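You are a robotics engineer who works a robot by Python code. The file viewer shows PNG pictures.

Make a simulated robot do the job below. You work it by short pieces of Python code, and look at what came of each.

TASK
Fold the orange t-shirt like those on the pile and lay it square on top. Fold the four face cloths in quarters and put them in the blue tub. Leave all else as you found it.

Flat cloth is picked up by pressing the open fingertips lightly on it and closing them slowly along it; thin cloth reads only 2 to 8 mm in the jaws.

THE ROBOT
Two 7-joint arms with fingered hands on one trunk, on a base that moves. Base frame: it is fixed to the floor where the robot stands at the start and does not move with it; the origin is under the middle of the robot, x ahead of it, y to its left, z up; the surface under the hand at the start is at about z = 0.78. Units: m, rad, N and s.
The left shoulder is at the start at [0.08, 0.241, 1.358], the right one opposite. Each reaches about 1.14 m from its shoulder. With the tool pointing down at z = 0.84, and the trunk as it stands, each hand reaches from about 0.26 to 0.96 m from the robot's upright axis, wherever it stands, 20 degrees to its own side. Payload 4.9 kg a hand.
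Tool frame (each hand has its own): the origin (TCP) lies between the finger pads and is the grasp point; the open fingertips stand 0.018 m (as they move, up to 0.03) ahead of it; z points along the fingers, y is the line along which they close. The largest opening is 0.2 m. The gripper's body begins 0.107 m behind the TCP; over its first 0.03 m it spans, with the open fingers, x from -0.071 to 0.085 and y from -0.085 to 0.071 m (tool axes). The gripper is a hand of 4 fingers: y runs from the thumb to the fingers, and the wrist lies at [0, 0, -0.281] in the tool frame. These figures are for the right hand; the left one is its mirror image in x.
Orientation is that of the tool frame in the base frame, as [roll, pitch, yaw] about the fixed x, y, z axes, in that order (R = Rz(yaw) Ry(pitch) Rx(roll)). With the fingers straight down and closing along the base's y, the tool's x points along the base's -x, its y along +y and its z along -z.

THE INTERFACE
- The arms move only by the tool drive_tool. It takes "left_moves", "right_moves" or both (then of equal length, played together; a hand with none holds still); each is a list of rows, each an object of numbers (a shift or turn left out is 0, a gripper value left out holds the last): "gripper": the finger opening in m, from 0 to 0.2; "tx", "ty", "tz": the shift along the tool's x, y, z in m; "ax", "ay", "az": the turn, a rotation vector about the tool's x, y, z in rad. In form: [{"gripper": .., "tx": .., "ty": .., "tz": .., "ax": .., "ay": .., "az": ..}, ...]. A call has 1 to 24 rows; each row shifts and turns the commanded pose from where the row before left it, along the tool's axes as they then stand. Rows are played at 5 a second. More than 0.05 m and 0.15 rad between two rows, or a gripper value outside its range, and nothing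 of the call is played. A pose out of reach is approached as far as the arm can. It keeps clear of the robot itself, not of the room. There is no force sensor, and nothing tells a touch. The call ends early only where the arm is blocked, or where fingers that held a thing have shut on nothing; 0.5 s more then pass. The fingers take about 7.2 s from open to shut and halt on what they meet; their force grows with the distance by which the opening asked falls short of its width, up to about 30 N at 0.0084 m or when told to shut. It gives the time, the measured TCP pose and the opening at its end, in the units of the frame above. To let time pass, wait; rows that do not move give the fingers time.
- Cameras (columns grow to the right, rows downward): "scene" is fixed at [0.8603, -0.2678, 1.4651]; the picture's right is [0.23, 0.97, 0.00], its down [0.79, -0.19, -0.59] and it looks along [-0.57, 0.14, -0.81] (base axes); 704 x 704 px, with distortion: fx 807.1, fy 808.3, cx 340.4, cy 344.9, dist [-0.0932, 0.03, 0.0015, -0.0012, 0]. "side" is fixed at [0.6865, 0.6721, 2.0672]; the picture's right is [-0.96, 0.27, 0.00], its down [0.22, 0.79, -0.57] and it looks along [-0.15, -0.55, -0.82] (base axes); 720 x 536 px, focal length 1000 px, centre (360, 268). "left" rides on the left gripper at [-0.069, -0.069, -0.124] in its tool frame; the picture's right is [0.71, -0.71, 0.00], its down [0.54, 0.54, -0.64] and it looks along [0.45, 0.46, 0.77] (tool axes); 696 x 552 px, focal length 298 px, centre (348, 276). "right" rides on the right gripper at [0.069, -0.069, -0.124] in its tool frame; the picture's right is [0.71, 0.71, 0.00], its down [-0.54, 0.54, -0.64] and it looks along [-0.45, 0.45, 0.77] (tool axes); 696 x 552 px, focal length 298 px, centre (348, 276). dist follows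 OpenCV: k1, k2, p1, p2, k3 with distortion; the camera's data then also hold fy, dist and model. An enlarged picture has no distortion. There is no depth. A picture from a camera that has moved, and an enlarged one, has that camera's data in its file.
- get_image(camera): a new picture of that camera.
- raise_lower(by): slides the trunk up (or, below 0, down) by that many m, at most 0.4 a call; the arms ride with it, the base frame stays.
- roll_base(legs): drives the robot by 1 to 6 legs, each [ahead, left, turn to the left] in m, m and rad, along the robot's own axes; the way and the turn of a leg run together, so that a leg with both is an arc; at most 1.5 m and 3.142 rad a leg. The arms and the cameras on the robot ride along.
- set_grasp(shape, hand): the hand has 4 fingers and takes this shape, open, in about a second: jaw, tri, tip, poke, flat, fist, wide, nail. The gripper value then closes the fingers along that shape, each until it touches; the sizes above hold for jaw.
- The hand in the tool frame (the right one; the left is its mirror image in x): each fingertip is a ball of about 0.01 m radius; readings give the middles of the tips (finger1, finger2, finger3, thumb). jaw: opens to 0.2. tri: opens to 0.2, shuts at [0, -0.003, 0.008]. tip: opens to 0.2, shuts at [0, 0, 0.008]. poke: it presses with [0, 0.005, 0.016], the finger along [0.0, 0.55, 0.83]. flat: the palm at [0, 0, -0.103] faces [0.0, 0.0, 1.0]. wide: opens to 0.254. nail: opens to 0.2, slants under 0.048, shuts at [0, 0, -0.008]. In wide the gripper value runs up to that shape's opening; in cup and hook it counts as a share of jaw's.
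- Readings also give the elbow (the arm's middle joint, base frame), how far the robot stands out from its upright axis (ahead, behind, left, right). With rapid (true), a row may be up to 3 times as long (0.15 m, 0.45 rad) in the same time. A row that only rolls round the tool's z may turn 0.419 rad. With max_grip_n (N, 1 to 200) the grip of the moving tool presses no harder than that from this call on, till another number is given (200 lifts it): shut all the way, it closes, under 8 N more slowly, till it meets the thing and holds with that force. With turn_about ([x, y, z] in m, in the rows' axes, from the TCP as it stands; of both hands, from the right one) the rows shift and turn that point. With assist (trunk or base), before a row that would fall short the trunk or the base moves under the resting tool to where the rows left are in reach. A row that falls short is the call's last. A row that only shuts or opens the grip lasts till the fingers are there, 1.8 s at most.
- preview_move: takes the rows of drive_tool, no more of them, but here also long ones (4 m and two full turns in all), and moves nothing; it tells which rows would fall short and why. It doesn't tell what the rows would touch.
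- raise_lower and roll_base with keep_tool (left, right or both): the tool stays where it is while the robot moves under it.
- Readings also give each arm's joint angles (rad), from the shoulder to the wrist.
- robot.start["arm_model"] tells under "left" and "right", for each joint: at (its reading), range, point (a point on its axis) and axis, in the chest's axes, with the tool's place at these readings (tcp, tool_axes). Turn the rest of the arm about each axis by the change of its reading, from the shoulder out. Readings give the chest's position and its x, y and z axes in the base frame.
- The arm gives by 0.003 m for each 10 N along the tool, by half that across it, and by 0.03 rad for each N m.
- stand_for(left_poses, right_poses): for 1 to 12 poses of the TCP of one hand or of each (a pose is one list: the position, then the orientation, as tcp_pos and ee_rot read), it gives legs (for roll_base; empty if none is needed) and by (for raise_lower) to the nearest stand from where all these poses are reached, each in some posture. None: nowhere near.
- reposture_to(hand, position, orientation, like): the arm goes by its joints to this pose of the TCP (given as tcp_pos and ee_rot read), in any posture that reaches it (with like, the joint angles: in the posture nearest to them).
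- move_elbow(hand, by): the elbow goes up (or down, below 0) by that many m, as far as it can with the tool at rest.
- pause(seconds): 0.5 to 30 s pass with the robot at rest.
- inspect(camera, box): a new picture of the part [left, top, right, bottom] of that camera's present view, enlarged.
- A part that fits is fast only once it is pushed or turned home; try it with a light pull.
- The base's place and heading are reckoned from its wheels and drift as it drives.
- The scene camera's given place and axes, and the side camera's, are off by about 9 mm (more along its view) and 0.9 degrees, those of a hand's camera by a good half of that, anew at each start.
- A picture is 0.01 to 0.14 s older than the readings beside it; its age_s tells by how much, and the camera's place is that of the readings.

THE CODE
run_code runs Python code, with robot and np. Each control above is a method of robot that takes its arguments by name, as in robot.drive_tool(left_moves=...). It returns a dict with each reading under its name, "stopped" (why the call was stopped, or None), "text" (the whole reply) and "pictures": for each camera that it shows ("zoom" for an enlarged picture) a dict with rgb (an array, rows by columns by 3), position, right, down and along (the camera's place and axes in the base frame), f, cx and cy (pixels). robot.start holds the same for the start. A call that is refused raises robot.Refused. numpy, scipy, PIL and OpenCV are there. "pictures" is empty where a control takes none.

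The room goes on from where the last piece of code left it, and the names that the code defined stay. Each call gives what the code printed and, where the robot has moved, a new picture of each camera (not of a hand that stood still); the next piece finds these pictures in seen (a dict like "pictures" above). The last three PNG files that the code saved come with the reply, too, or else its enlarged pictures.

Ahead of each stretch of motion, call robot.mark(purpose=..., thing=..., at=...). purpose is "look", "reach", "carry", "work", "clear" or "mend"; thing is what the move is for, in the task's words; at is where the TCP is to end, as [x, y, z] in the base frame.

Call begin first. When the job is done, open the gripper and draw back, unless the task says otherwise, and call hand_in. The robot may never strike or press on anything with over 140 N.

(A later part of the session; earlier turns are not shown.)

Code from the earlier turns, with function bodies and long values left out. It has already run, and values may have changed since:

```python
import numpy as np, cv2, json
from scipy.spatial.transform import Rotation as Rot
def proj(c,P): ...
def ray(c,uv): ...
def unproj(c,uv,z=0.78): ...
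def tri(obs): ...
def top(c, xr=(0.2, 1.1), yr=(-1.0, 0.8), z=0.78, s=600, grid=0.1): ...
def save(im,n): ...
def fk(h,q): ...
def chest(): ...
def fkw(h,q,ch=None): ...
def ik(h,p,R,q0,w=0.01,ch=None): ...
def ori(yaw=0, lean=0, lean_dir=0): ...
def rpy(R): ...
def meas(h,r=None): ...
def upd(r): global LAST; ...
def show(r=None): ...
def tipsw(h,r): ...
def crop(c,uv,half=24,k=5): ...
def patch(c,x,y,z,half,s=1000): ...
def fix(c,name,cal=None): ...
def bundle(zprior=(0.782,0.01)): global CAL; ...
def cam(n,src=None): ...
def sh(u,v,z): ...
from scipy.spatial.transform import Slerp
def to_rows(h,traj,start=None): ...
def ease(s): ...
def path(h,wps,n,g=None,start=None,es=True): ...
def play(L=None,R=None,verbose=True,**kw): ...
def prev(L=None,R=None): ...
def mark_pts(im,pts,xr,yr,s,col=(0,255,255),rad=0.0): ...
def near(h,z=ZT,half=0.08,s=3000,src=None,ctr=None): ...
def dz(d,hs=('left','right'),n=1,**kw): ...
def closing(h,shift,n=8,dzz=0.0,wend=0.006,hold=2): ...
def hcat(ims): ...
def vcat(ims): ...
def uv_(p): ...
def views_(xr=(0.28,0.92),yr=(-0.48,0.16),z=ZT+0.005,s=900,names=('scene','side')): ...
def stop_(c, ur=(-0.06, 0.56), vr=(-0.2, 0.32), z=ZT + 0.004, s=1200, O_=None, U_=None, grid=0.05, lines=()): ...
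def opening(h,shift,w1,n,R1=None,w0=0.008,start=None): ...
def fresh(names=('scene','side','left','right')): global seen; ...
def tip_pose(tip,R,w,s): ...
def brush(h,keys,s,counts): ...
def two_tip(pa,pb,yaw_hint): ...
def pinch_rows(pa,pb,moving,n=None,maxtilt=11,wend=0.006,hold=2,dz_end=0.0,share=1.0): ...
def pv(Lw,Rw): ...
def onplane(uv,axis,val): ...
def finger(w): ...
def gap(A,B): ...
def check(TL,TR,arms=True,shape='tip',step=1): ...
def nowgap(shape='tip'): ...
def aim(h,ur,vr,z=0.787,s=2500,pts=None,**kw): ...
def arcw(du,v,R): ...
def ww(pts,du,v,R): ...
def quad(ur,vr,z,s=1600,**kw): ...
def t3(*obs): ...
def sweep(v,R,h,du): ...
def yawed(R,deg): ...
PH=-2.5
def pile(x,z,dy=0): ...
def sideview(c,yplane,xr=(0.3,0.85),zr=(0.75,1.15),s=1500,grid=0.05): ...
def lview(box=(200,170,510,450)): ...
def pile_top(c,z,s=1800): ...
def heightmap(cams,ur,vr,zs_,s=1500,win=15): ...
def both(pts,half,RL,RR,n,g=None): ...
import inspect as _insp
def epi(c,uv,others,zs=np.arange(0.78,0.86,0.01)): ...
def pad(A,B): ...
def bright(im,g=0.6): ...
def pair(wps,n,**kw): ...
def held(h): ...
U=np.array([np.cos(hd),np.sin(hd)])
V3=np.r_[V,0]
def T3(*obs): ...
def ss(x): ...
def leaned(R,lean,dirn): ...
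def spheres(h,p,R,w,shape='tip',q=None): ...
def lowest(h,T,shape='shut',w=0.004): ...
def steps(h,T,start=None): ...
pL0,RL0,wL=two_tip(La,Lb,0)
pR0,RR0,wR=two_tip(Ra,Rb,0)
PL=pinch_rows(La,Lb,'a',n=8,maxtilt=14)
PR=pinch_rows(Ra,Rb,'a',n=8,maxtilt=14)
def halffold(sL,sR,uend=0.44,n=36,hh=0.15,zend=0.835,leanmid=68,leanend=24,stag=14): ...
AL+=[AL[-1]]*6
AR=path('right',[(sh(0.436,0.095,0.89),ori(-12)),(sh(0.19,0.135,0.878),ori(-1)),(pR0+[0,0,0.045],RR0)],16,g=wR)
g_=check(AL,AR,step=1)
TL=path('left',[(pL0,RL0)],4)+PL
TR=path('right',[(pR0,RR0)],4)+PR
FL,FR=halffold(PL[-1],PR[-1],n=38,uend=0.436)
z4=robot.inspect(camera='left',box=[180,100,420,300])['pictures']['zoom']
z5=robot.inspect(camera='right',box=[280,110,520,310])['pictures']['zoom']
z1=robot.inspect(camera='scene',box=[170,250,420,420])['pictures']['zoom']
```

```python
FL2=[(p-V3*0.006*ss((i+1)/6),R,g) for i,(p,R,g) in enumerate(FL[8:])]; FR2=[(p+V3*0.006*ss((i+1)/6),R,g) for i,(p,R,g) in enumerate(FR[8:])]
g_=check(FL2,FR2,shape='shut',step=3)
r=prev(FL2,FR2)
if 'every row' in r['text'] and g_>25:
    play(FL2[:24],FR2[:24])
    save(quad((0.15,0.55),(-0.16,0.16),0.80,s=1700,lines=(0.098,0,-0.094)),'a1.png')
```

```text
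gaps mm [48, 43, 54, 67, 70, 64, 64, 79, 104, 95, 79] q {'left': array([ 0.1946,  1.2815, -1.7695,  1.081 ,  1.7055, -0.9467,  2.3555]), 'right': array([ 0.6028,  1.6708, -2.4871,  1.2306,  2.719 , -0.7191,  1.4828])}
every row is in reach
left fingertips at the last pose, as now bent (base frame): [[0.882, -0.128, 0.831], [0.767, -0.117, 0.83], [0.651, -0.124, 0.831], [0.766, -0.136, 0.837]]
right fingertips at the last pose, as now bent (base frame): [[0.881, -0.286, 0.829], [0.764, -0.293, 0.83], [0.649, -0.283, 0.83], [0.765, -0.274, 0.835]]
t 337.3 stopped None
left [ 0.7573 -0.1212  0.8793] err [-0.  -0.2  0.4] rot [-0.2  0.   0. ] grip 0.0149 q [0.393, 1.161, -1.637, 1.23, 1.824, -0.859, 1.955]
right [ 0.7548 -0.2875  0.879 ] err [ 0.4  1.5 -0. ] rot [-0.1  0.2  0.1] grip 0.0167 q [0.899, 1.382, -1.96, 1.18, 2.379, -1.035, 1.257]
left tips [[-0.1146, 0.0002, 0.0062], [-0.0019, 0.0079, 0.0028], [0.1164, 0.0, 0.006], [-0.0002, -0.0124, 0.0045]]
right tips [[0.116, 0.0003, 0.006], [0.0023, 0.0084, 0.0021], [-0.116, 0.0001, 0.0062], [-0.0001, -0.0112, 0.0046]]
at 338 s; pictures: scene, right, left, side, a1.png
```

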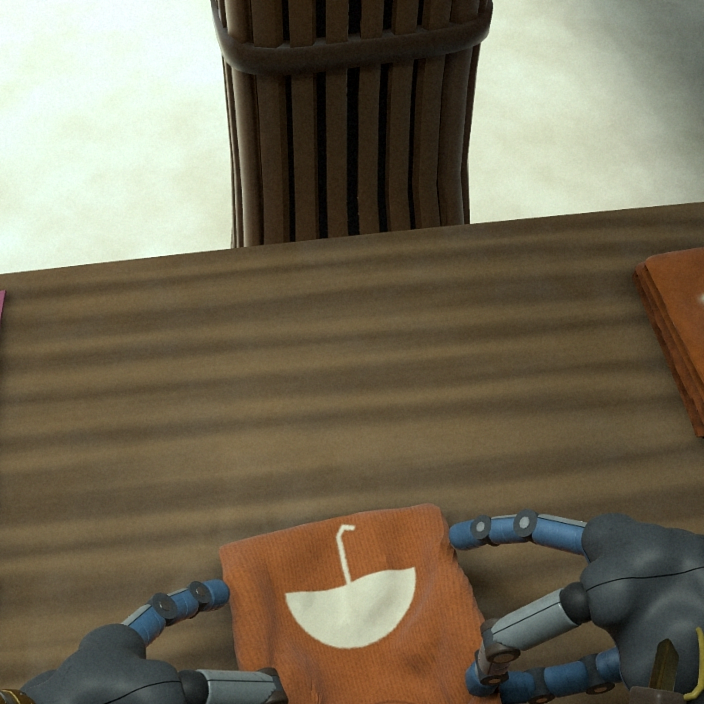

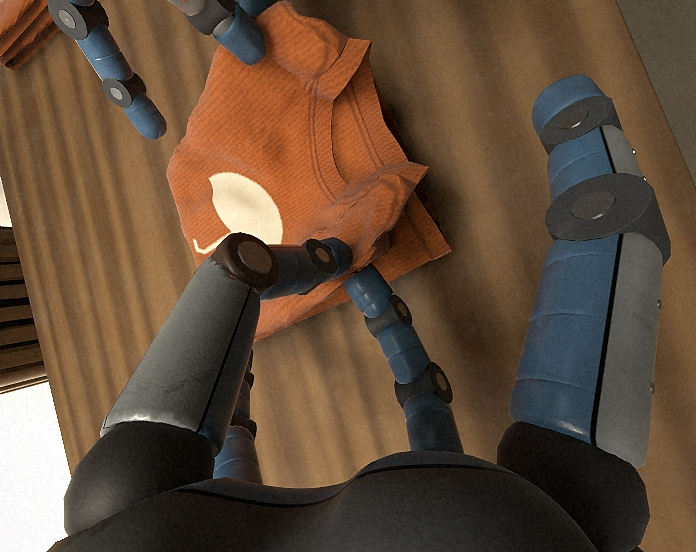

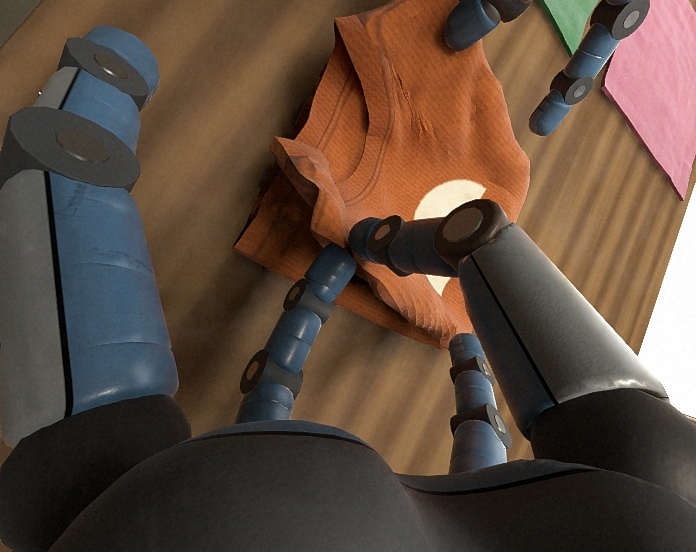

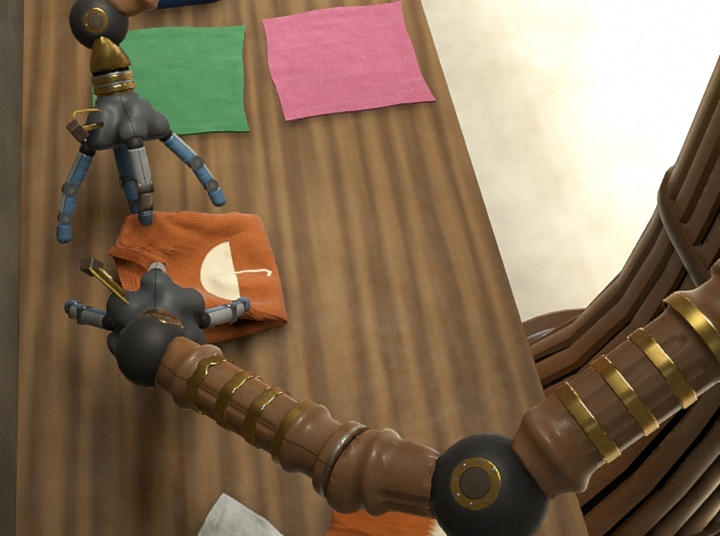

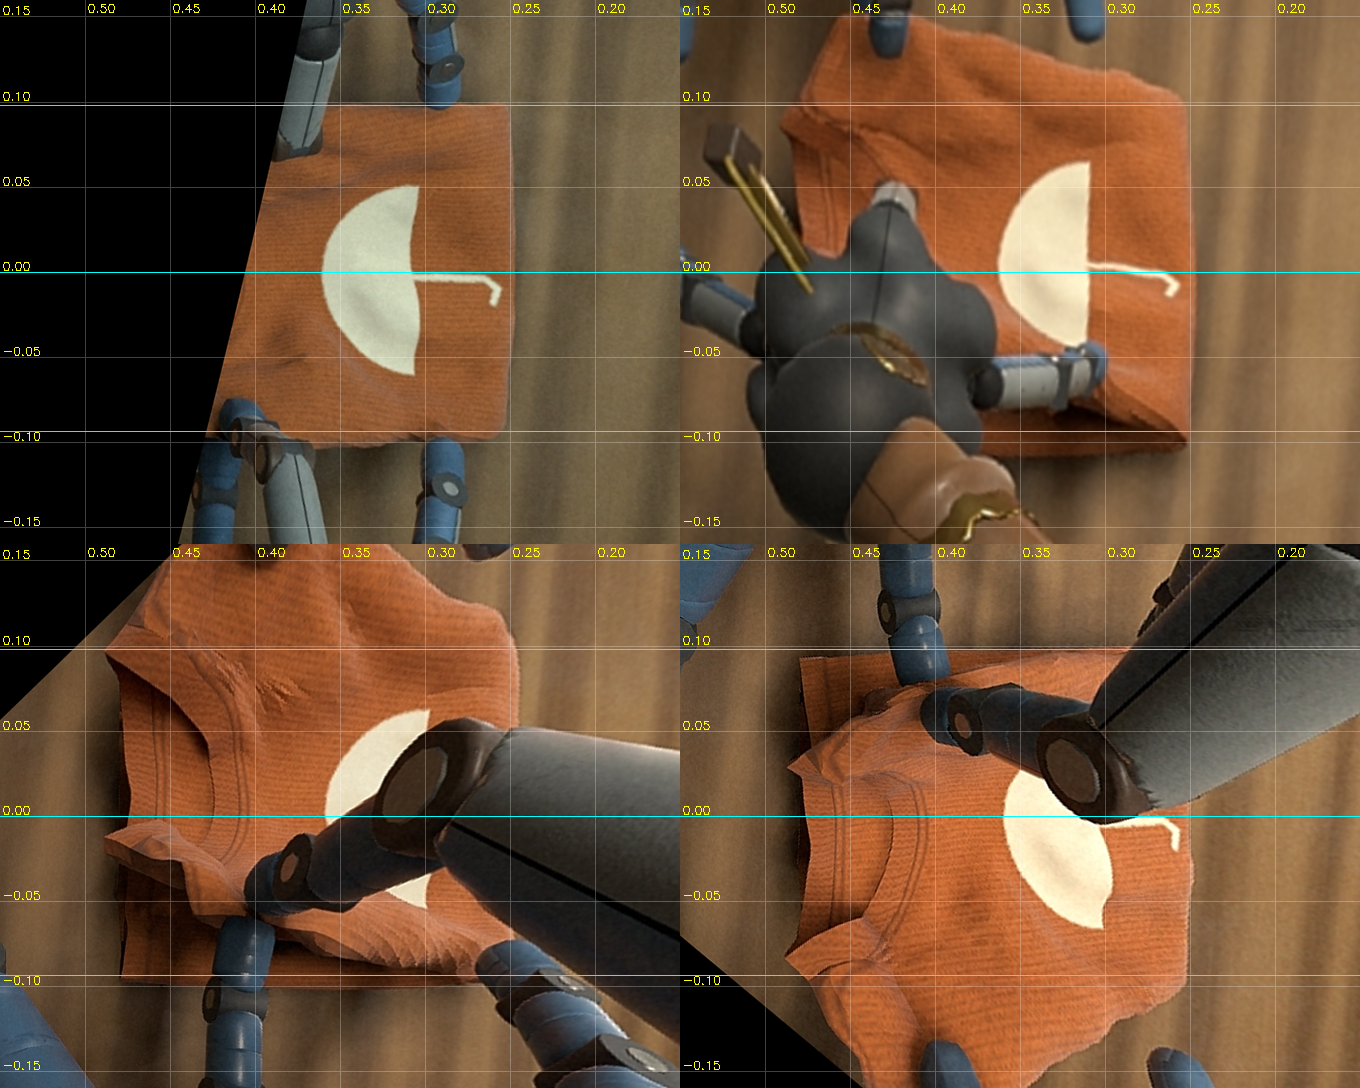

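```python
RLe=leaned(ori(359),22,269); RRe=leaned(ori(-181),22,89)
TL=path('left',[(sh(0.436,-0.081,0.845),leaned(ori(355),27,269)),(sh(0.439,-0.081,0.822),RLe)],7)
TR=path('right',[(sh(0.436,0.083,0.845),leaned(ori(-177),27,89)),(sh(0.439,0.081,0.822),RRe)],7)
# open: the inner tip stays, the outer one draws out
def open_out(h,start,sg,R1,w1,n,inner_dz=0.004,out=0.0):
    p,R=start; tin=p+R@np.array([0,-0.013,0.008]); Q=Slerp([0,1],Rot.from_matrix([R,R1])); T=[]
    for i in range(1,n+1):
        w=0.008+(w1-0.008)*i/n; Ri=Q(i/n).as_matrix()
        T.append((tip_pose(tin+[0,0,inner_dz*i/n]-sg*V3*out*i/n,Ri,w,-1),Ri,w))
    return T
OL=open_out('left',TL[-1][:2],1,leaned(ori(359),13,269),0.044,7,inner_dz=0.002); OR=open_out('right',TR[-1][:2],-1,leaned(ori(-181),13,89),0.044,7,inner_dz=0.002)
print(lowest('left',TL+OL)); g_=check(TL+OL,TR+OR,step=2); r=prev(TL+OL,TR+OR)
if 'every row' in r['text'] and g_>20:
    play(TL+OL,TR+OR)
    save(quad((0.2,0.55),(-0.16,0.16),0.80,s=1900,lines=(0.098,0,-0.094)),'a1.png')
```

```text
[0.845, 0.843, 0.838, 0.83, 0.82, 0.808, 0.8, 0.798, 0.797, 0.796, 0.796, 0.796, 0.796, 0.797]
gaps mm [101, 104, 84, 71, 68, 65, 62, 61] q {'left': array([ 0.112 ,  1.3357, -1.85  ,  1.0224,  1.6617, -1.0343,  2.4414]), 'right': array([ 0.6475,  1.6026, -2.3033,  1.2604,  2.154 , -0.7995,  1.8957])}
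every row is in reach
left fingertips at the last pose, as now bent (base frame): [[0.885, -0.108, 0.817], [0.772, -0.098, 0.818], [0.654, -0.104, 0.817], [0.77, -0.117, 0.821]]
right fingertips at the last pose, as now bent (base frame): [[0.883, -0.301, 0.816], [0.769, -0.308, 0.818], [0.651, -0.298, 0.816], [0.768, -0.289, 0.82]]
t 341.5 stopped None
left [ 0.7701 -0.1044  0.8222] err [-0.6 -0.7  0.2] rot [ 0.  -0.  -0.1] grip 0.0434 q [0.117, 1.349, -1.869, 1.04, 1.676, -1.021, 2.449]
right [ 0.7675 -0.3004  0.8223] err [0.3 1.2 0.3] rot [-0.1  0.   0. ] grip 0.0431 q [0.681, 1.569, -2.227, 1.274, 2.046, -0.845, 1.95]
left tips [[-0.1447, 0.0003, -0.0111], [0.0003, 0.0312, 0.0079], [0.1461, 0.0007, -0.0131], [-0.0002, -0.0314, 0.008]]
right tips [[0.1461, 0.0001, -0.0129], [-0.0005, 0.0311, 0.0083], [-0.1404, 0.0002, -0.0077], [0.0006, -0.0318, 0.0081]]
at 341 s; pictures: scene, right, left, side, a1.png
```

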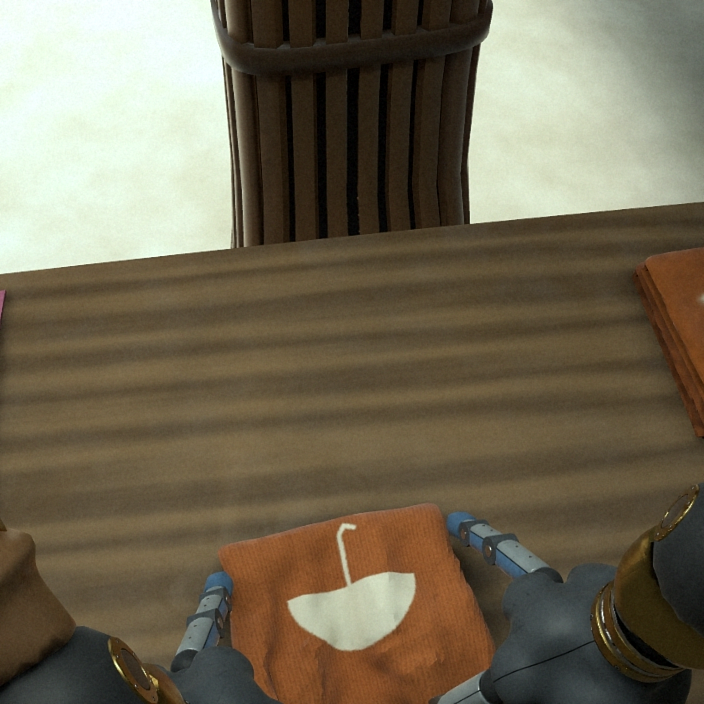

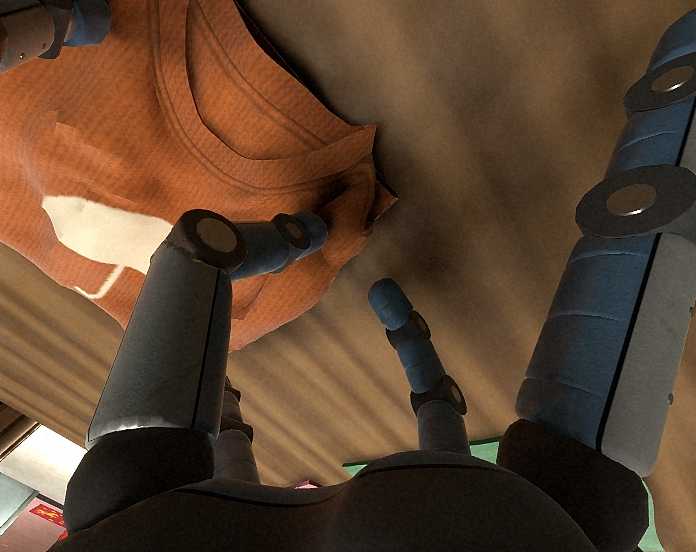

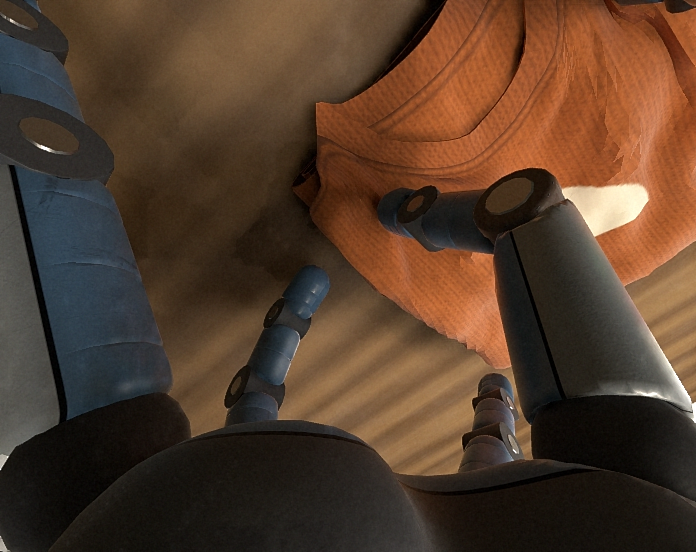

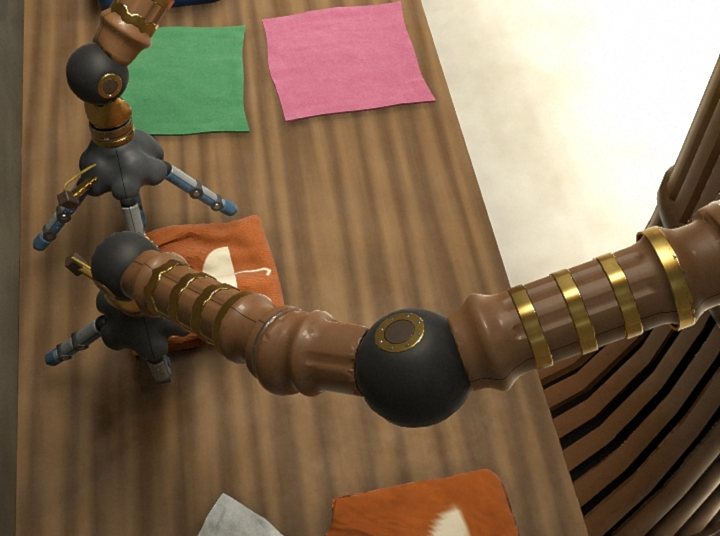

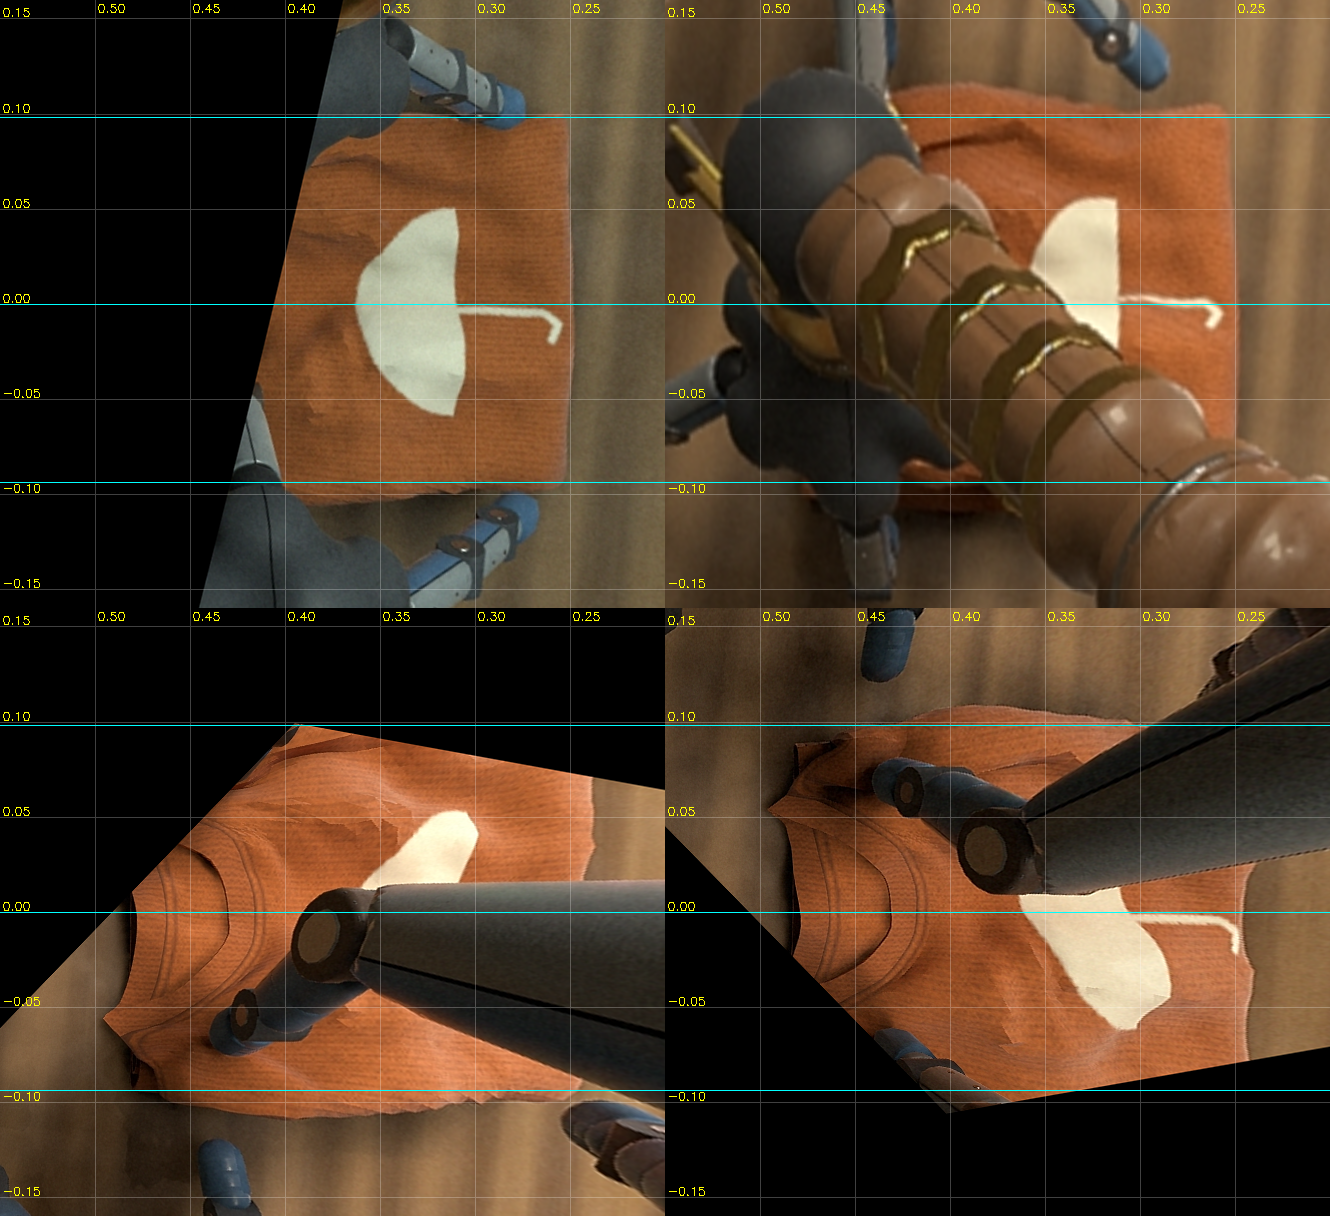

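```python
up=0.436
La=sh(up,-0.057,0.7975); Lb=sh(up,-0.123,0.7875)     # thumb inside now
Ra=sh(up,0.053,0.7982); Rb=sh(up,0.119,0.7882)
pL0,RL0,wL=two_tip(La,Lb,0); pR0,RR0,wR=two_tip(Ra,Rb,0)
PL=pinch_rows(La,Lb,'b',n=10,maxtilt=17); PR=pinch_rows(Ra,Rb,'b',n=10,maxtilt=17)
TL=path('left',[(pL0+[0,0,0.022],RL0)],2,g=wL); TL+=path('left',[(pL0,RL0)],3,start=TL[-1][:2])
TR=path('right',[(pR0+[0,0,0.022],RR0)],2,g=wR); TR+=path('right',[(pR0,RR0)],3,start=TR[-1][:2])
print(wL,wR,[t[2] for t in TL])
g_=check(TL+PL,TR+PR,step=2); r=prev(TL+PL,TR+PR)
print(uv_(PL[-1][0]),uv_(PR[-1][0]),PL[-1][0][2])
if 'every row' in r['text'] and g_>12:
    robot.mark(purpose='reach',thing='orange t-shirt, pinch the folded packet',at=list(map(float,PL[-1][0])))
    play(TL+PL,TR+PR)
```

```text
0.046753277073114566 0.04675327707311458 [np.float64(0.046753277073114566), np.float64(0.046753277073114566), None, None, None]
gaps mm [46, 32, 32, 31, 33, 36, 38, 38, 38] q {'left': array([ 0.0804,  1.2898, -1.8381,  0.966 ,  1.6947, -0.9673,  2.3925]), 'right': array([ 0.6756,  1.4988, -2.1965,  1.237 ,  2.0672, -0.827 ,  1.9065])}
every row is in reach
left fingertips at the last pose, as now bent (base frame): [[0.911, -0.131, 0.81], [0.767, -0.103, 0.783], [0.621, -0.125, 0.812], [0.766, -0.165, 0.802]]
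right fingertips at the last pose, as now bent (base frame): [[0.911, -0.275, 0.812], [0.764, -0.297, 0.783], [0.625, -0.27, 0.807], [0.765, -0.237, 0.801]]
[ 0.436  -0.0718] [0.436  0.0678] 0.7989512702090998
t 345.4 stopped None
left [ 0.7662 -0.1309  0.8012] err [-1.  -0.1  2.2] rot [-0.1  0.4 -0.1] grip 0.0146 q [0.086, 1.295, -1.843, 0.976, 1.707, -0.967, 2.389]
right [ 0.7648 -0.2711  0.8013] err [ 0.  -0.7  1.6] rot [-0.2  0.5  0.3] grip 0.0121 q [0.709, 1.443, -2.096, 1.236, 1.943, -0.906, 1.948]
left tips [[-0.1151, 0.0003, 0.0058], [0.0005, 0.0079, 0.0022], [0.1181, -0.0001, 0.0051], [0.0002, -0.0117, 0.0053]]
right tips [[0.1162, -0.0001, 0.0058], [-0.0001, 0.0071, 0.0029], [-0.1174, 0.0002, 0.0052], [-0.0004, -0.0124, 0.0066]]
at 346 s; pictures: scene, right, left, side
```

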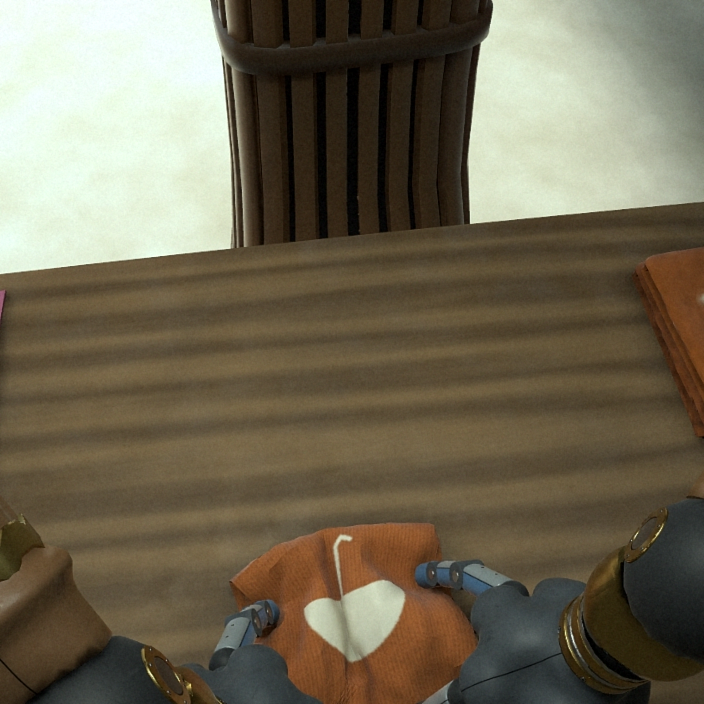

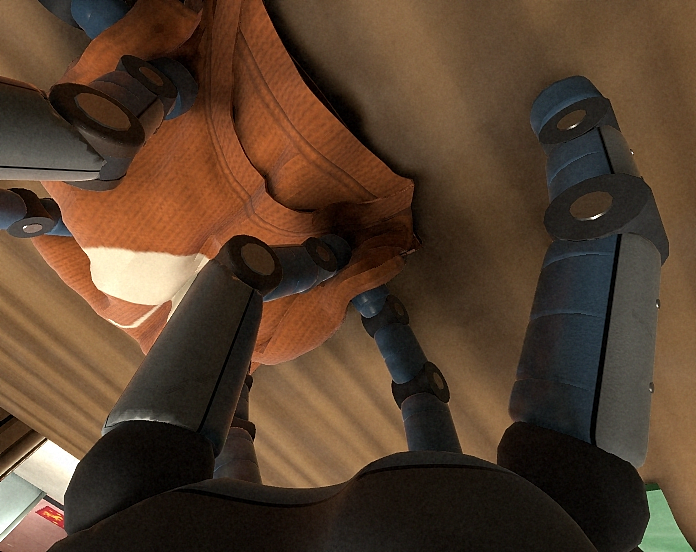

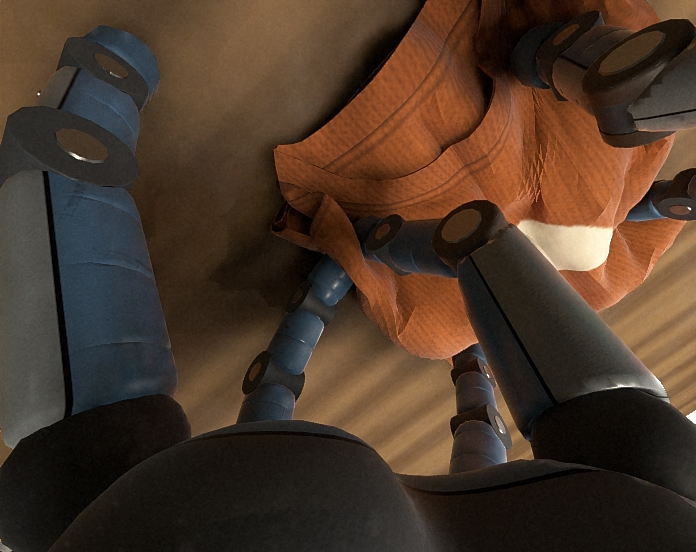

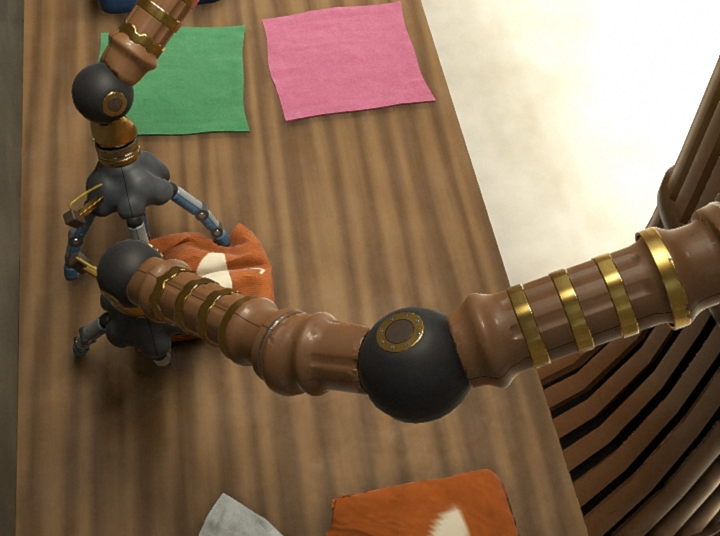

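```python
def HP(h,u,v,z,roll,lean,hd=None):
    hd=np.degrees(np.arctan2(U[1],U[0])) if hd is None else hd
    sg=1 if h=='left' else -1
    return (sh(u,v,z),leaned(ori(hd+(360 if h=='left' else -180)-sg*roll),lean,hd-sg*90))
TL=path('left',[HP('left',0.436,-0.074,0.83,4,22),HP('left',0.428,-0.078,0.875,22,36)],7)
TR=path('right',[HP('right',0.436,0.070,0.83,4,22),HP('right',0.428,0.074,0.875,22,36)],7)
print(lowest('left',TL),steps('left',TL)); g_=check(TL,TR,shape='shut',step=2)
robot.mark(purpose='carry',thing='orange t-shirt, to the pile',at=[0.561,0.357,0.845])
if g_>12: play(TL,TR)
z3=robot.inspect(camera='side',box=[80,180,320,380])['pictures']['zoom']; save(bright(z3['rgb'],0.7),'a1.png')
```

```text
[0.791, 0.809, 0.82, 0.828, 0.832, 0.832, 0.83] (np.float64(0.018), np.float64(0.094))
gaps mm [45, 65, 60, 44] q {'left': array([ 0.3274,  1.2377, -1.6953,  1.2094,  1.7768, -0.8803,  1.8816]), 'right': array([ 0.9009,  1.3409, -1.8551,  1.2444,  2.1011, -1.0544,  1.3179])}
t 347.6 stopped None
left [ 0.759  -0.1252  0.8757] err [-0.3 -0.7  0.7] rot [-0.1  0.1  0.2] grip 0.0143 q [0.335, 1.239, -1.7, 1.223, 1.773, -0.873, 1.892]
right [ 0.757  -0.2749  0.8746] err [ 0.4  1.6 -0.4] rot [-0.  -0.1 -0. ] grip 0.0121 q [0.904, 1.339, -1.854, 1.258, 2.089, -1.047, 1.33]
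left tips [[-0.1151, 0.0003, 0.0058], [0.0016, 0.0073, 0.0019], [0.1161, 0.0004, 0.006], [0.0002, -0.0125, 0.0057]]
right tips [[0.1162, -0.0001, 0.0058], [0.0001, 0.0059, 0.0033], [-0.1157, 0.0003, 0.0065], [-0.0004, -0.0124, 0.0066]]
at 348 s; pictures: scene, right, left, side, a1.png
```

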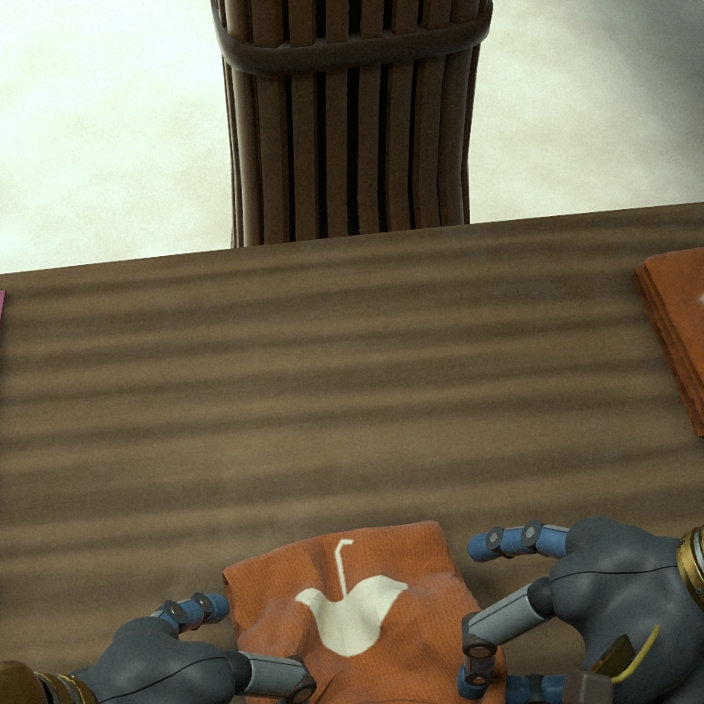

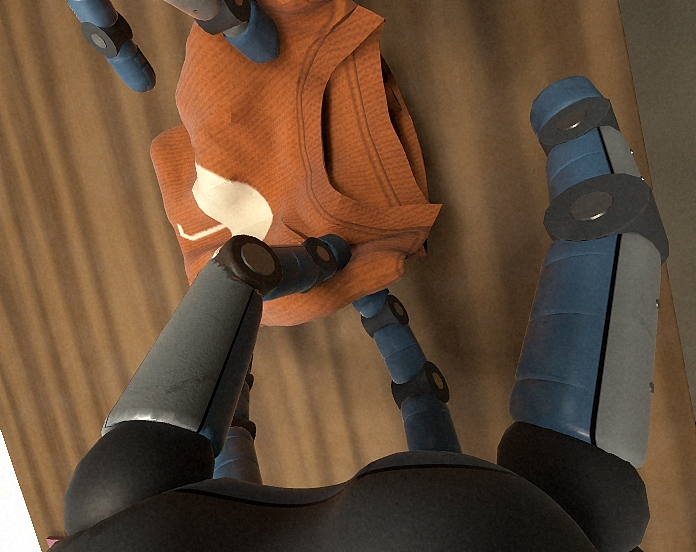

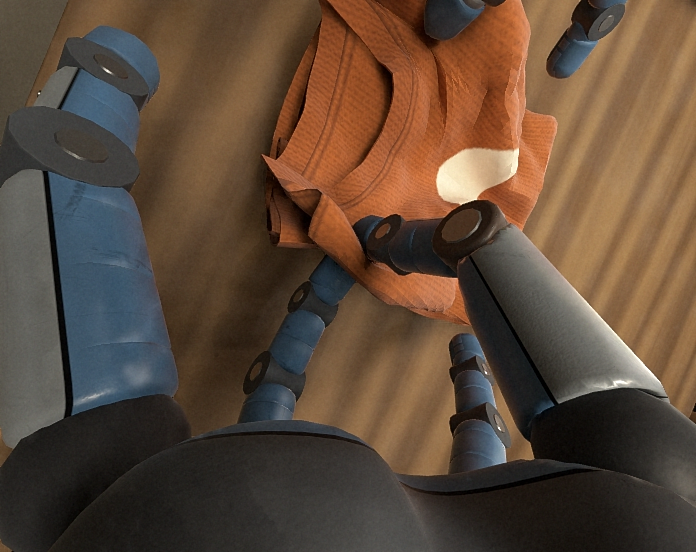

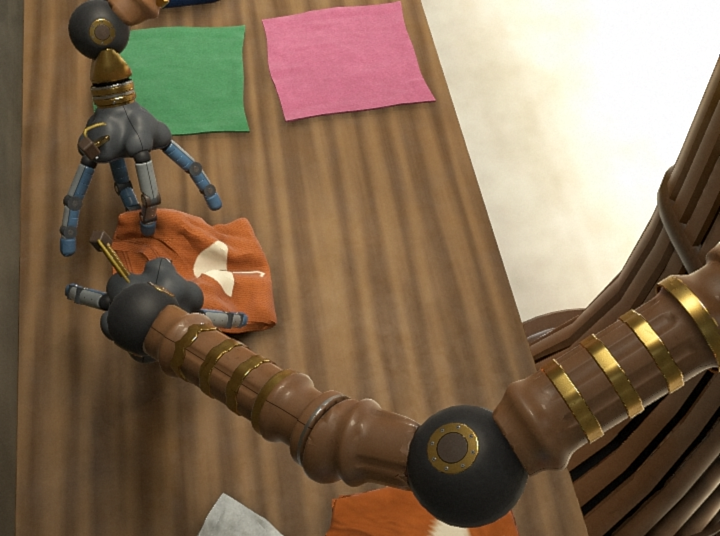

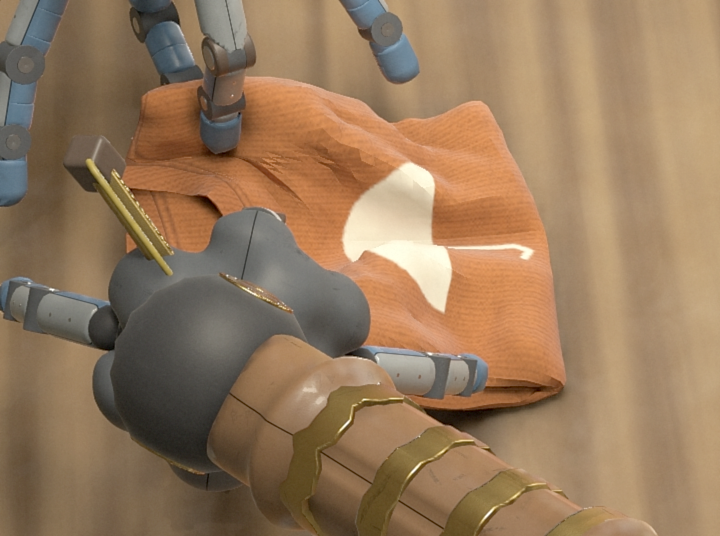

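```python
for h,uv in (('left',(275,245)),('right',(427,255))):
    print(h,[(z,uv_(unproj(cam(h),np.array(uv,float),z)).round(3)) for z in (0.785,0.82,0.85,0.87)])
z4=robot.inspect(camera='left',box=[240,120,420,320])['pictures']['zoom']; z5=robot.inspect(camera='right',box=[290,130,470,330])['pictures']['zoom']
save(hcat([bright(z4['rgb'],0.7),bright(z5['rgb'],0.7)]),'a1.png')
def HW(h,x,y,z,half,roll,lean,hd):
    sg=1 if h=='left' else -1; a=np.radians(hd)
    return (np.array([x-sg*half*np.sin(a),y+sg*half*np.cos(a),z]),leaned(ori(hd+(360 if h=='left' else -180)-sg*roll),lean,hd-sg*90))
W=[(0.735,-0.195,0.95,0.078,45,48,-1),(0.68,-0.15,1.03,0.079,62,54,-1),(0.55,0.08,1.055,0.079,65,55,-2),(0.44,0.255,1.05,0.079,65,55,-2.5),(0.415,0.293,1.035,0.079,65,55,-2.5)]
n=24
TL=path('left',[HW('left',*w) for w in W],n); TR=path('right',[HW('right',*w) for w in W],n)
print(steps('left',TL),steps('right',TR),lowest('left',TL)); g_=check(TL,TR,shape='shut',step=2); r=prev(TL,TR)
```

```text
left [(0.785, array([ 0.466, -0.083])), (0.82, array([ 0.466, -0.082])), (0.85, array([ 0.466, -0.082])), (0.87, array([ 0.466, -0.082]))]
right [(0.785, array([0.472, 0.082])), (0.82, array([0.472, 0.08 ])), (0.85, array([0.471, 0.078])), (0.87, array([0.471, 0.077]))]
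(np.float64(0.045), np.float64(0.111)) (np.float64(0.046), np.float64(0.112)) [0.832, 0.835, 0.839, 0.846, 0.855, 0.867, 0.887, 0.913, 0.925, 0.931, 0.936, 0.941, 0.943, 0.945, 0.945, 0.945, 0.945, 0.944, 0.943, 0.942, 0.941, 0.938, 0.931, 0.925]
gaps mm [38, 23, 8, -3, -9, -9, -9, -9, -9, -9, -9, -9, -9] q {'left': array([ 1.8275,  1.1799, -1.688 ,  2.0289,  2.1154, -1.4758,  0.5903]), 'right': array([ 0.6131,  1.0082, -1.7492,  2.3131,  0.8685, -0.8752,  2.2027])}
every row is in reach
left fingertips at the last pose, as now bent (base frame): [[0.464, 0.305, 1.117], [0.424, 0.372, 1.031], [0.371, 0.429, 0.946], [0.406, 0.364, 1.036]]
right fingertips at the last pose, as now bent (base frame): [[0.462, 0.278, 1.117], [0.416, 0.215, 1.03], [0.359, 0.161, 0.945], [0.399, 0.224, 1.035]]
at 348 s; pictures: scene, side, a1.png
```

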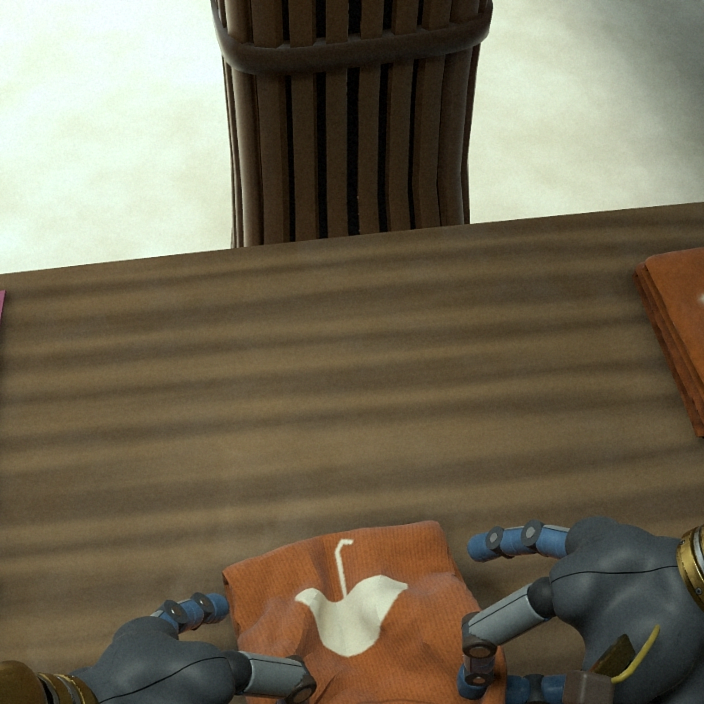

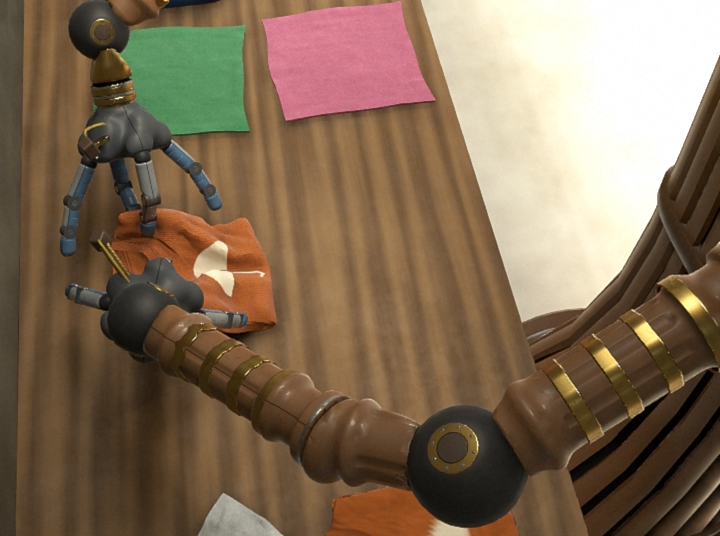

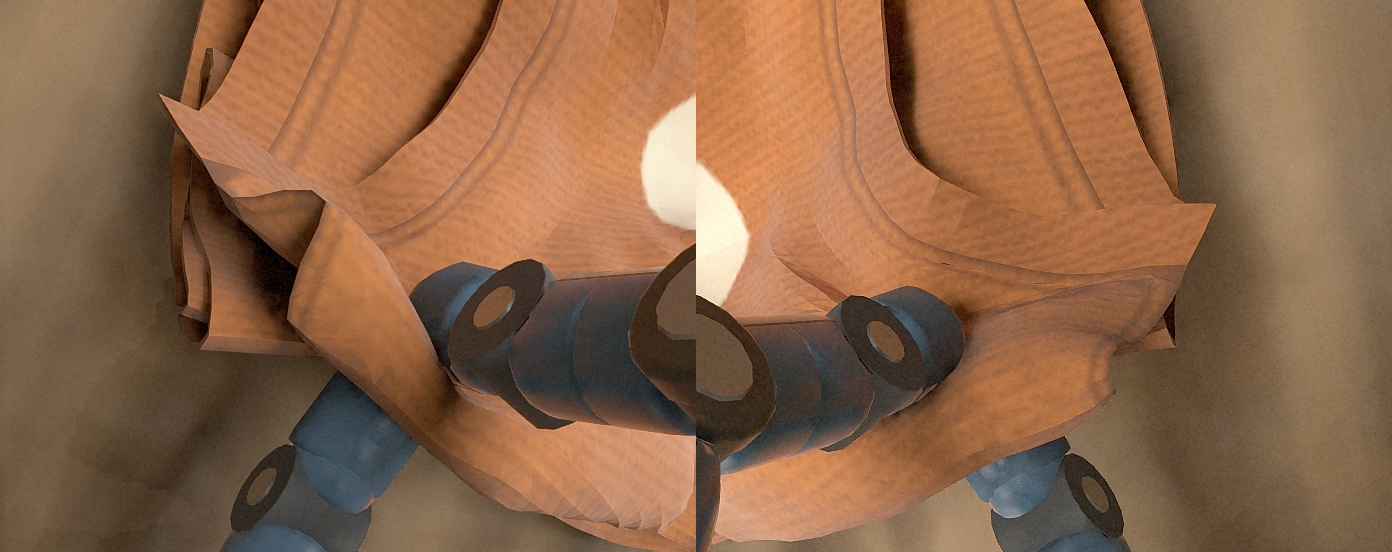

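```python
W=[(0.735,-0.195,0.95,0.078,38,52,-1),(0.68,-0.15,1.03,0.079,48,60,-1),(0.55,0.08,1.055,0.079,50,61,-2),(0.45,0.255,1.05,0.079,50,61,-2.5),(0.43,0.293,1.035,0.079,50,61,-2.5)]
n=24
TL=path('left',[HW('left',*w) for w in W],n); TR=path('right',[HW('right',*w) for w in W],n)
print(steps('left',TL),steps('right',TR),lowest('left',TL)); g_=check(TL,TR,shape='shut',step=2); r=prev(TL,TR)
if 'every row' in r['text'] and g_>18:
    play(TL,TR)
```

```text
(np.float64(0.044), np.float64(0.089)) (np.float64(0.044), np.float64(0.089)) [0.834, 0.839, 0.845, 0.854, 0.865, 0.88, 0.905, 0.928, 0.936, 0.942, 0.947, 0.951, 0.953, 0.955, 0.955, 0.955, 0.955, 0.954, 0.953, 0.952, 0.951, 0.948, 0.941, 0.935]
gaps mm [41, 32, 26, 26, 28, 28, 28, 28, 28, 28, 28, 28, 28] q {'left': array([ 1.8005,  1.1229, -1.674 ,  1.9428,  2.1739, -1.5124,  0.8109]), 'right': array([ 0.6871,  0.959 , -1.7834,  2.2778,  0.8984, -0.7514,  2.3466])}
every row is in reach
left fingertips at the last pose, as now bent (base frame): [[0.505, 0.321, 1.109], [0.438, 0.372, 1.03], [0.36, 0.413, 0.955], [0.423, 0.363, 1.04]]
right fingertips at the last pose, as now bent (base frame): [[0.501, 0.26, 1.109], [0.429, 0.215, 1.029], [0.349, 0.179, 0.954], [0.415, 0.225, 1.038]]
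t 353.9 stopped None
left [0.4334 0.3718 1.0354] err [-0.  -0.1  0.4] rot [-0.4  0.1  0.1] grip 0.0143 q [1.801, 1.127, -1.681, 1.941, 2.182, -1.506, 0.805]
right [0.4246 0.2143 1.0336] err [-2.   0.2 -1.4] rot [-0.2 -0.   0.4] grip 0.0121 q [0.646, 1.1, -1.847, 2.278, 0.84, -0.634, 2.494]
left tips [[-0.1151, 0.0003, 0.0058], [0.0016, 0.0073, 0.0019], [0.1161, 0.0004, 0.006], [0.0002, -0.0125, 0.0057]]
right tips [[0.1162, -0.0001, 0.0058], [0.0001, 0.0059, 0.0033], [-0.1157, 0.0003, 0.0065], [-0.0004, -0.0124, 0.0066]]
at 354 s; pictures: scene, right, left, side
```

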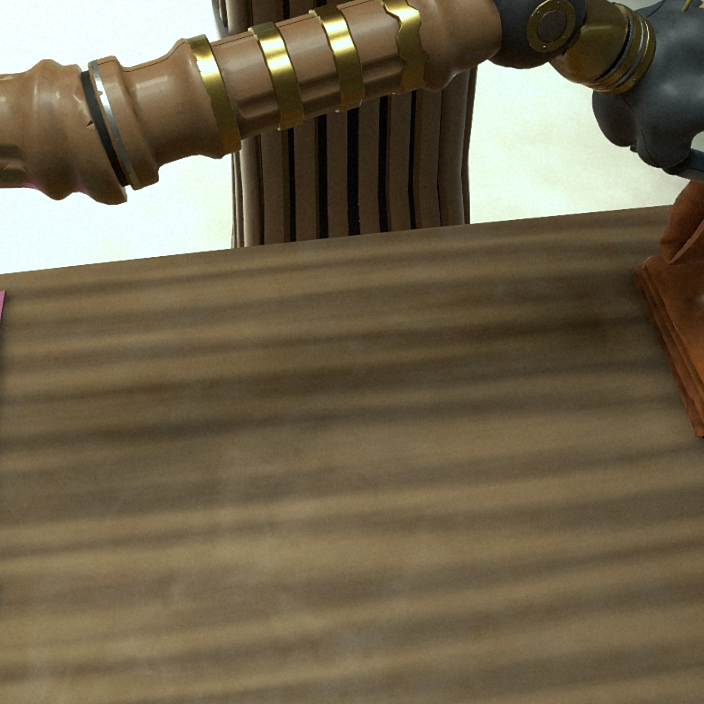

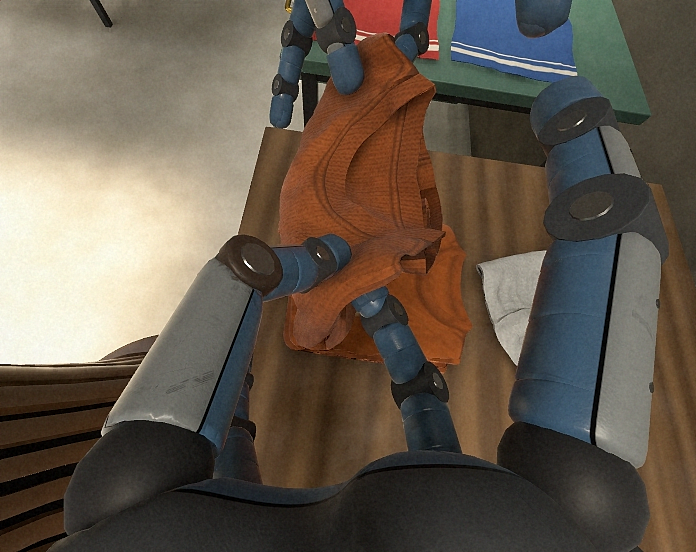

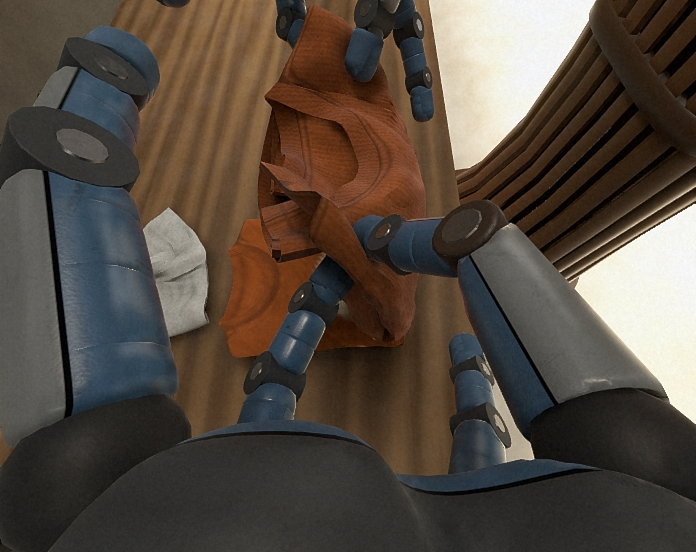

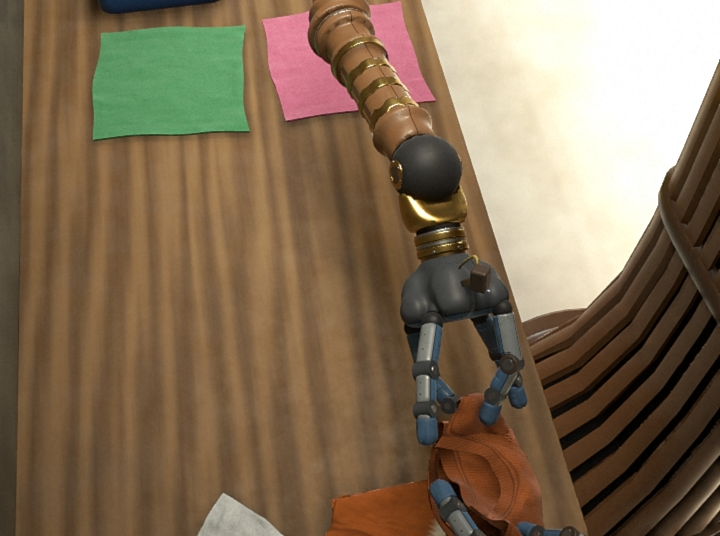

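```python
z1=robot.inspect(camera='scene',box=[600,160,704,310])['pictures']['zoom']; Z1=fix(z1,'scene')
z5=robot.inspect(camera='right',box=[265,250,485,390])['pictures']['zoom']; Z5=fix(z5,'right')
z4=robot.inspect(camera='left',box=[205,220,435,380])['pictures']['zoom']; Z4=fix(z4,'left')
save(bright(z1['rgb'],0.7),'a1.png'); save(hcat([bright(z4['rgb'],0.7),bright(z5['rgb'],0.8)]),'a2.png')
save(hcat([bright(top(cam(n),(0.33,0.67),(0.14,0.44),0.812,2200,0.05),0.75) for n in ('left','right')]),'a3.png')
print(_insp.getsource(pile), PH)
```

```text
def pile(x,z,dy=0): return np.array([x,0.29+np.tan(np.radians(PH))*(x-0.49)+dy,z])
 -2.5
at 355 s; pictures: a1.png, a2.png, a3.png
```

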